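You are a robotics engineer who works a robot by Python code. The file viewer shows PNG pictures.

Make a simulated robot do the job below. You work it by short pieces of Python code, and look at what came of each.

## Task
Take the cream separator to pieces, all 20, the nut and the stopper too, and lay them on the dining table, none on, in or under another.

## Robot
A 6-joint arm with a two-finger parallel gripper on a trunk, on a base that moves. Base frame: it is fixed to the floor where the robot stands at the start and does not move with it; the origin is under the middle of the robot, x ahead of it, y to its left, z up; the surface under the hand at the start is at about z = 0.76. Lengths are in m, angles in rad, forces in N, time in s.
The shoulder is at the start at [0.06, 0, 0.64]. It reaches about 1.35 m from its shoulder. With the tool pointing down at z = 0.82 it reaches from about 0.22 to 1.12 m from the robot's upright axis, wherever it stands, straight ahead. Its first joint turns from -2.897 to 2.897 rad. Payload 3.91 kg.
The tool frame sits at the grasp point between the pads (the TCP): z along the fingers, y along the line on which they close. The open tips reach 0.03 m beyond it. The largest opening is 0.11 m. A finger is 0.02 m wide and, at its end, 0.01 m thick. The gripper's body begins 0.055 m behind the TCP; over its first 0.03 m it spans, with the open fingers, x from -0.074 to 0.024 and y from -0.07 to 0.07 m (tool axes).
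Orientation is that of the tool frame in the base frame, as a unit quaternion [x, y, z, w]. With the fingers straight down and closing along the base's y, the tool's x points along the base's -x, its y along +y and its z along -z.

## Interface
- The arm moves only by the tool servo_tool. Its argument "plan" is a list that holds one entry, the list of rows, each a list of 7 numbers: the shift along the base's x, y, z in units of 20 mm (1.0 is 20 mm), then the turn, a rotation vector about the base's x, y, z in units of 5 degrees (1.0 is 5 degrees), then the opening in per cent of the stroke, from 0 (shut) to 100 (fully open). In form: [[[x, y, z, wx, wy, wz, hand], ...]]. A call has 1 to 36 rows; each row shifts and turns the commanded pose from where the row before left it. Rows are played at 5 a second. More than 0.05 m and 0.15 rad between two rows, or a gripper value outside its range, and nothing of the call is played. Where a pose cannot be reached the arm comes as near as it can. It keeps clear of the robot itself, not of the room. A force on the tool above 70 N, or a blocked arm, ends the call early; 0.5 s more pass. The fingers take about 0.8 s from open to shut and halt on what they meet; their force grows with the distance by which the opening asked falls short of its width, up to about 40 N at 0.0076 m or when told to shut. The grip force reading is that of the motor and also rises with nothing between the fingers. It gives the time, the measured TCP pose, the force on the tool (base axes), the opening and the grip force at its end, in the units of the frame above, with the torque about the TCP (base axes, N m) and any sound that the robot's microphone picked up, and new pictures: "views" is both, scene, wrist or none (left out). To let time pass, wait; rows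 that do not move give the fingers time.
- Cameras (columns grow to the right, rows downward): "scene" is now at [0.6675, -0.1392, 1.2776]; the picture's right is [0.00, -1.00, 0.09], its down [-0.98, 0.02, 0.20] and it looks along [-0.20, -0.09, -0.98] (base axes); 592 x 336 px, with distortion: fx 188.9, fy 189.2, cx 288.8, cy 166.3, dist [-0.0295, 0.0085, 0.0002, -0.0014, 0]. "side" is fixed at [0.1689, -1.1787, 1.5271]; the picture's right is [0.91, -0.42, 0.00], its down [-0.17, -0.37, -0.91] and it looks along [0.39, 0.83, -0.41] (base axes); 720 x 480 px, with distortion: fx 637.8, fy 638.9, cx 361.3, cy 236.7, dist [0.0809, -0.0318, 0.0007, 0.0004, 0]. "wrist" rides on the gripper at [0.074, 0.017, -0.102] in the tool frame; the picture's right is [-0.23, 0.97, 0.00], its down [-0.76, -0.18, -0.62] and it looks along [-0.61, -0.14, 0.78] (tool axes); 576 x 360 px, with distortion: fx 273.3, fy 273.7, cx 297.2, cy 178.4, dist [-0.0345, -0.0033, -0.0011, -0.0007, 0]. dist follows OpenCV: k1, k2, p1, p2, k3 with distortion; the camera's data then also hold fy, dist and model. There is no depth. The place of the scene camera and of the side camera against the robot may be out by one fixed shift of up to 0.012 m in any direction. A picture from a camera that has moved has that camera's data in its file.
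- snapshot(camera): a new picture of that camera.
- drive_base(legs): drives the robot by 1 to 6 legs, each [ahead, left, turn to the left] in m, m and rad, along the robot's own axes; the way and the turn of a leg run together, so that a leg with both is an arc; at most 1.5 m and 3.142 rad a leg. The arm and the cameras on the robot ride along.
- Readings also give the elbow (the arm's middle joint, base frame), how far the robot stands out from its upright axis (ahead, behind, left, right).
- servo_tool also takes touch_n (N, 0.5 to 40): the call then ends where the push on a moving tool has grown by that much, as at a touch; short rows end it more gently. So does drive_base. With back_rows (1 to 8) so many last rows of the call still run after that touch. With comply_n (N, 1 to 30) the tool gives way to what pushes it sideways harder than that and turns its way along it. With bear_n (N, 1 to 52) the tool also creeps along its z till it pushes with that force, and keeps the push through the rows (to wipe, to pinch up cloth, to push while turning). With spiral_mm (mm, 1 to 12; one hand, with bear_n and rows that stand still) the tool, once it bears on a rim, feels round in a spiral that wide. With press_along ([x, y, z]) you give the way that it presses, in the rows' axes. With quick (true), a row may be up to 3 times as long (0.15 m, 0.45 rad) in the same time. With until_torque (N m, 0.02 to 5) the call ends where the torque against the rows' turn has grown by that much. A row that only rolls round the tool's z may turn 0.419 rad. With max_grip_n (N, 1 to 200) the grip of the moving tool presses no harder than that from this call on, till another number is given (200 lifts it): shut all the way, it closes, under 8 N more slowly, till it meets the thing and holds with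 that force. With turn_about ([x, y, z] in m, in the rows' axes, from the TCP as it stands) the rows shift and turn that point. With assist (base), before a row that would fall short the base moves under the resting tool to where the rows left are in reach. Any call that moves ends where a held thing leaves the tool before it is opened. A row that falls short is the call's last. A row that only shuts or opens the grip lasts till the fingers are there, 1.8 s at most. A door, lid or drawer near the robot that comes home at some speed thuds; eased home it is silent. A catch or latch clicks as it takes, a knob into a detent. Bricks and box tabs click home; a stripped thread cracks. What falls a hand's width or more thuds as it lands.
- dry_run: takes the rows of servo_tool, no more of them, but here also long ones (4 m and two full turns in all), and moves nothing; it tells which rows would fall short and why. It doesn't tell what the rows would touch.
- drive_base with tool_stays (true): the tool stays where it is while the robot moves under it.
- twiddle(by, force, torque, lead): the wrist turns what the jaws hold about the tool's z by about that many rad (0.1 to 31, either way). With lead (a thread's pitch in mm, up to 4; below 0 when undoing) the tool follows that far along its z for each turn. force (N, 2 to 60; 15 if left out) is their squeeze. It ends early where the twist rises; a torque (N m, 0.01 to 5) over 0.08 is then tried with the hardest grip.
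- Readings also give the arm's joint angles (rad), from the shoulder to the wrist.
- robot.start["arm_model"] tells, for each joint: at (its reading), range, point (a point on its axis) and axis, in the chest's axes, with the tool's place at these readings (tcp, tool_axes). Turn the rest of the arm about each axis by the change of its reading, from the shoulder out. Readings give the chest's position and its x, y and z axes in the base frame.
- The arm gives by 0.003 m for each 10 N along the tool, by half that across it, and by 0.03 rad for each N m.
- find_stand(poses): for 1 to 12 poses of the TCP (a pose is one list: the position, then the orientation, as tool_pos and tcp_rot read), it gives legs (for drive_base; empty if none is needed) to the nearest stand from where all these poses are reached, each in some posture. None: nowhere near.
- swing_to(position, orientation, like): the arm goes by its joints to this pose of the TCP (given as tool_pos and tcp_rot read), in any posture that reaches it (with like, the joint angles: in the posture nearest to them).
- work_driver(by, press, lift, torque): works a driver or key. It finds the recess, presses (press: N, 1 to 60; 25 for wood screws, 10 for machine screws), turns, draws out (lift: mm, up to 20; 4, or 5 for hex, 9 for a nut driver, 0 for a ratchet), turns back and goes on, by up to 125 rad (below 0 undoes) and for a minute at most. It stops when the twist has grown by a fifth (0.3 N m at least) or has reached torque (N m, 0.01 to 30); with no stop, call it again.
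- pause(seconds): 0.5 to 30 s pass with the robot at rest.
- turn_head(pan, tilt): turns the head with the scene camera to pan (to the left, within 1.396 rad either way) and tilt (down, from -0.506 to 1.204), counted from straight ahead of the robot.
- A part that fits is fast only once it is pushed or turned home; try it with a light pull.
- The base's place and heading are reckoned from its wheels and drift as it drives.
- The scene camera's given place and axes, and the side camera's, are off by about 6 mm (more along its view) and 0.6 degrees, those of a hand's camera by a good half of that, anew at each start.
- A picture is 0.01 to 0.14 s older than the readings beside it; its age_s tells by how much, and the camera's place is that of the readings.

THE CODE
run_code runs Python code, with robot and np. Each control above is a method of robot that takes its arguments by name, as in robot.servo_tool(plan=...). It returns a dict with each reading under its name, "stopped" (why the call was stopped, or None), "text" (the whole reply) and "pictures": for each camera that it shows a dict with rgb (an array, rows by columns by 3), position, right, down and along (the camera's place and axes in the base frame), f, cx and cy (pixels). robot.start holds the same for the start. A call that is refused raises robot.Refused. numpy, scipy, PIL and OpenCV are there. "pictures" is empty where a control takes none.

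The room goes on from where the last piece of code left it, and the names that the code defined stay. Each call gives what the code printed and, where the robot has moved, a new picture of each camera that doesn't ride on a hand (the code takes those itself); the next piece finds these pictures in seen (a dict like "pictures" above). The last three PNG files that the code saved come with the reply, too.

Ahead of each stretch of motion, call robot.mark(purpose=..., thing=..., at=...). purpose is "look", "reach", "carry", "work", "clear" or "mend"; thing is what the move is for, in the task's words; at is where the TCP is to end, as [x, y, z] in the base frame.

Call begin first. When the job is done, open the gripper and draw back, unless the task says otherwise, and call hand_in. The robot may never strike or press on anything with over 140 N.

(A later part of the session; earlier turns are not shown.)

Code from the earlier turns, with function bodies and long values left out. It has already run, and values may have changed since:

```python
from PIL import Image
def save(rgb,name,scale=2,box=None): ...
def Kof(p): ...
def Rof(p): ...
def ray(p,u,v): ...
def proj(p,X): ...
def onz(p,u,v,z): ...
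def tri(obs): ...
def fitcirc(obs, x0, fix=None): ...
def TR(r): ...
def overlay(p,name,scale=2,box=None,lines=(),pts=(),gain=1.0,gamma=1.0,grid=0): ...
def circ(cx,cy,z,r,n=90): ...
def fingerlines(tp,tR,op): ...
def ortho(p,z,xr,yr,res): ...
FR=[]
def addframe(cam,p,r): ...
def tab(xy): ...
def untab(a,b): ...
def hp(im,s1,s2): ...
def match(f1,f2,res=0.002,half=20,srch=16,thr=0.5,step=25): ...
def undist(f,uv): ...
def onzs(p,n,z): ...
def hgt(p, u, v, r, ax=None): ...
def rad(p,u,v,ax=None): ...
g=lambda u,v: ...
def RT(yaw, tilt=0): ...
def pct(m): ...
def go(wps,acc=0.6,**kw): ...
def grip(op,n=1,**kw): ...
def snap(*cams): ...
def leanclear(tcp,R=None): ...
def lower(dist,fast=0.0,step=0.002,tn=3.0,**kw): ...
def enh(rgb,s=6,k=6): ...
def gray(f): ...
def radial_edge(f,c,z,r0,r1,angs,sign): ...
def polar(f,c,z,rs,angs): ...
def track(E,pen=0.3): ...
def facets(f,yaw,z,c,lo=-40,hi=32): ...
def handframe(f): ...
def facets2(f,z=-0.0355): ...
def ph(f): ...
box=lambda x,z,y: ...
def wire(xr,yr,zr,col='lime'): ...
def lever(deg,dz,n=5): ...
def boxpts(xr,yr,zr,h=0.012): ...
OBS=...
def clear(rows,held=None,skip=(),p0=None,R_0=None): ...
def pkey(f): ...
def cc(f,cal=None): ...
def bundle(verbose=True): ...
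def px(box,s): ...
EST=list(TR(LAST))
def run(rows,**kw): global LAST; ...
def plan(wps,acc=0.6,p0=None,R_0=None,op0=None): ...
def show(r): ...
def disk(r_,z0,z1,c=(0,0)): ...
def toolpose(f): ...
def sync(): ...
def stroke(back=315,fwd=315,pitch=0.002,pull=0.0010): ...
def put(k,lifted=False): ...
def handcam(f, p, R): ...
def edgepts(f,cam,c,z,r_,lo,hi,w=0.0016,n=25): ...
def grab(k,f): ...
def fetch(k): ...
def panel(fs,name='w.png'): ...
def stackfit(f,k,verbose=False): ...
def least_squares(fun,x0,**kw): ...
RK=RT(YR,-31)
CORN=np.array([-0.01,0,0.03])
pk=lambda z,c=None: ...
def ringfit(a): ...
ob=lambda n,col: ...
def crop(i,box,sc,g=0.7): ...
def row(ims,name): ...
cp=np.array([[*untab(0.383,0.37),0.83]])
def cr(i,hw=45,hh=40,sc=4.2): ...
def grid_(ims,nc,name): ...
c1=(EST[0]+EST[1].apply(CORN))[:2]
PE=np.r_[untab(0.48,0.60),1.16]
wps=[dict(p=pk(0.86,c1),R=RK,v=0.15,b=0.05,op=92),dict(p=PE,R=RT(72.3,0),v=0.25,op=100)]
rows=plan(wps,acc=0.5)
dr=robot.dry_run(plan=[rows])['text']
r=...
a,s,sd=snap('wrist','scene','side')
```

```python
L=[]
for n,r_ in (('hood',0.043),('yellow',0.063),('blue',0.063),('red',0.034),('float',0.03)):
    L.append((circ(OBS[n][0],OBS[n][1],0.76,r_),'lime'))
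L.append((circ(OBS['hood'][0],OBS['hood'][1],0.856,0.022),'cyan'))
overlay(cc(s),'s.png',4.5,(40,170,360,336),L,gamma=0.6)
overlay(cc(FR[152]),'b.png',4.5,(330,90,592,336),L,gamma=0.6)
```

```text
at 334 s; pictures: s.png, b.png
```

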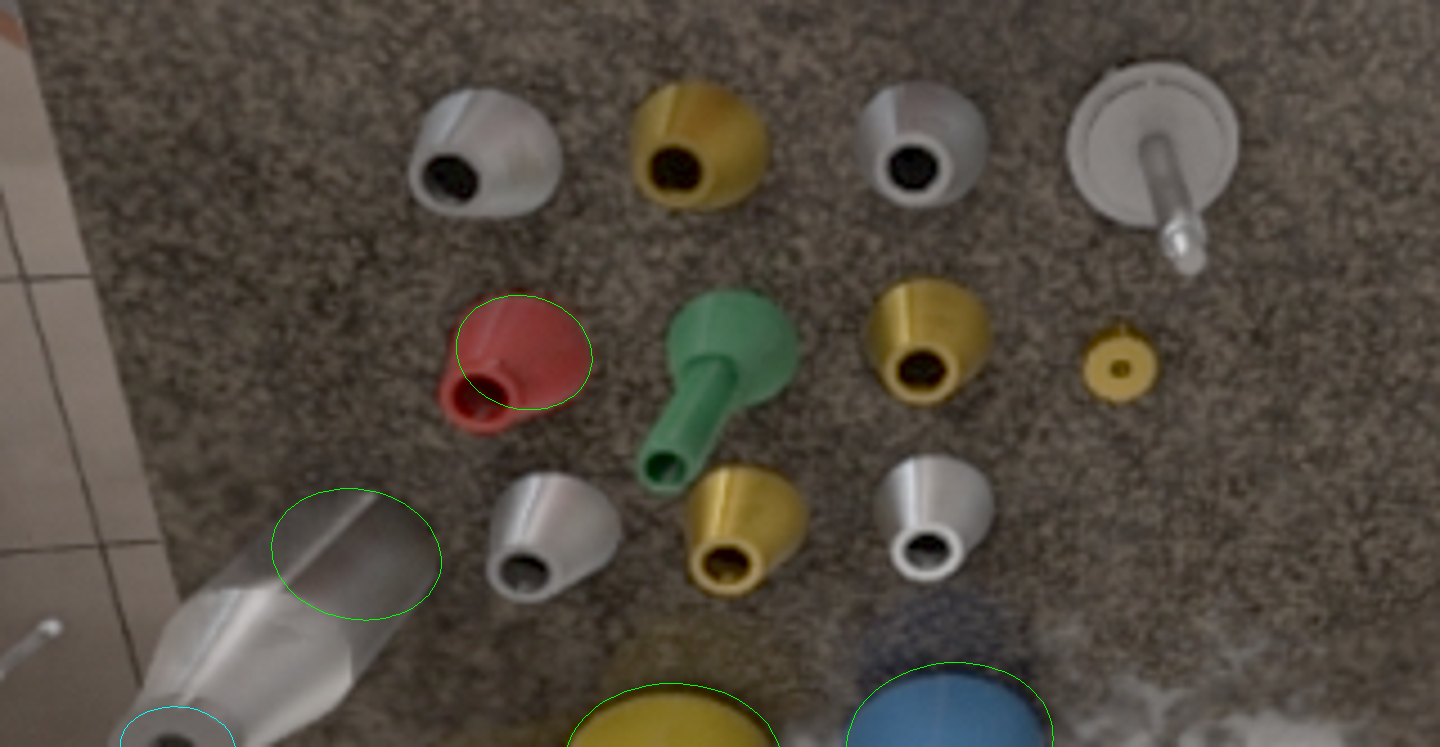

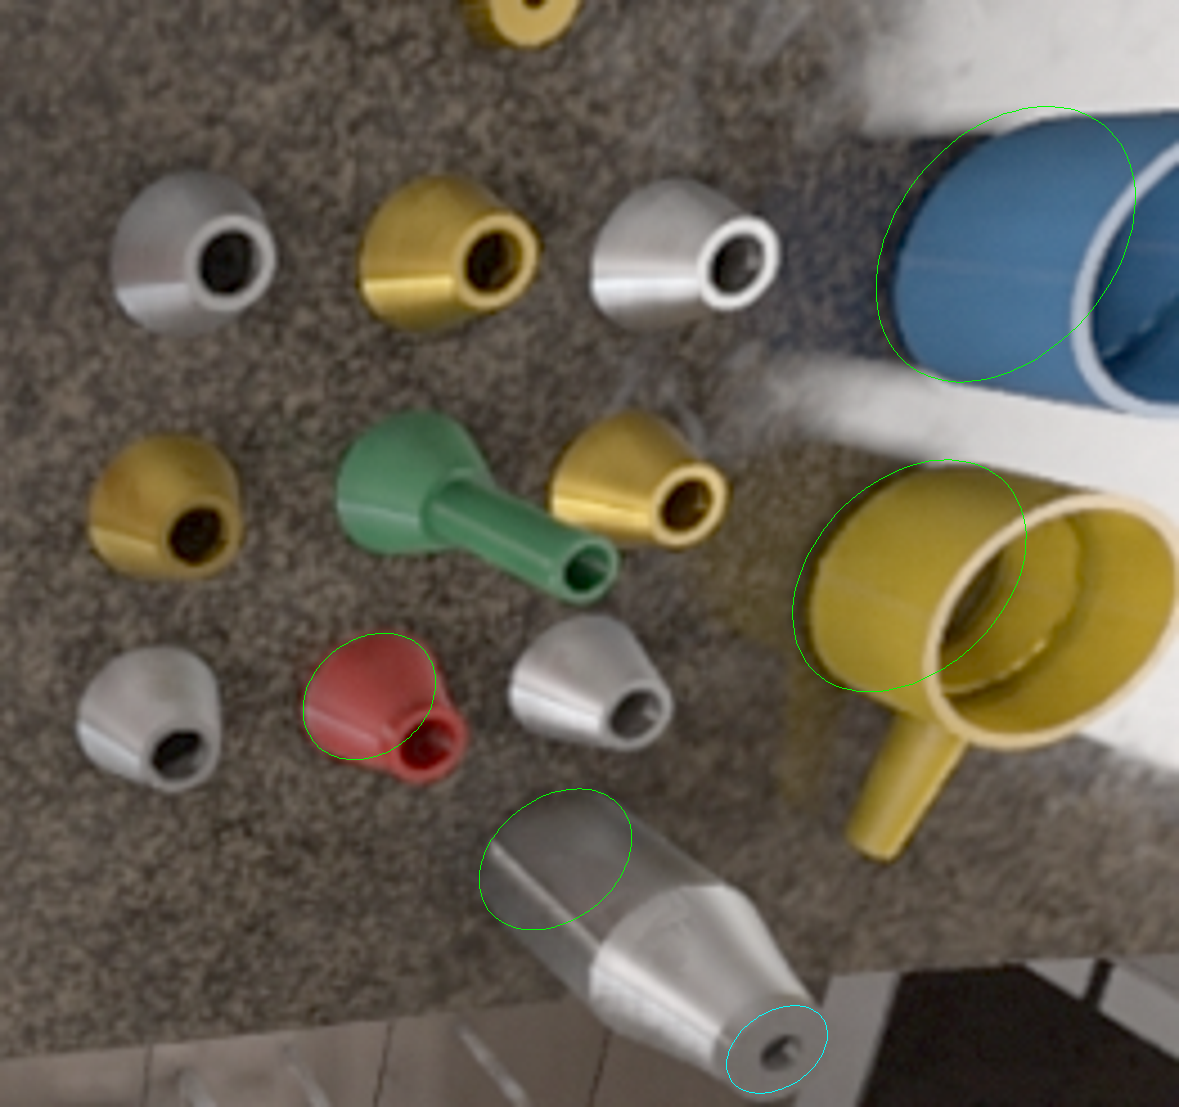

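Request:
hand_in()

```text
Handed in.
```

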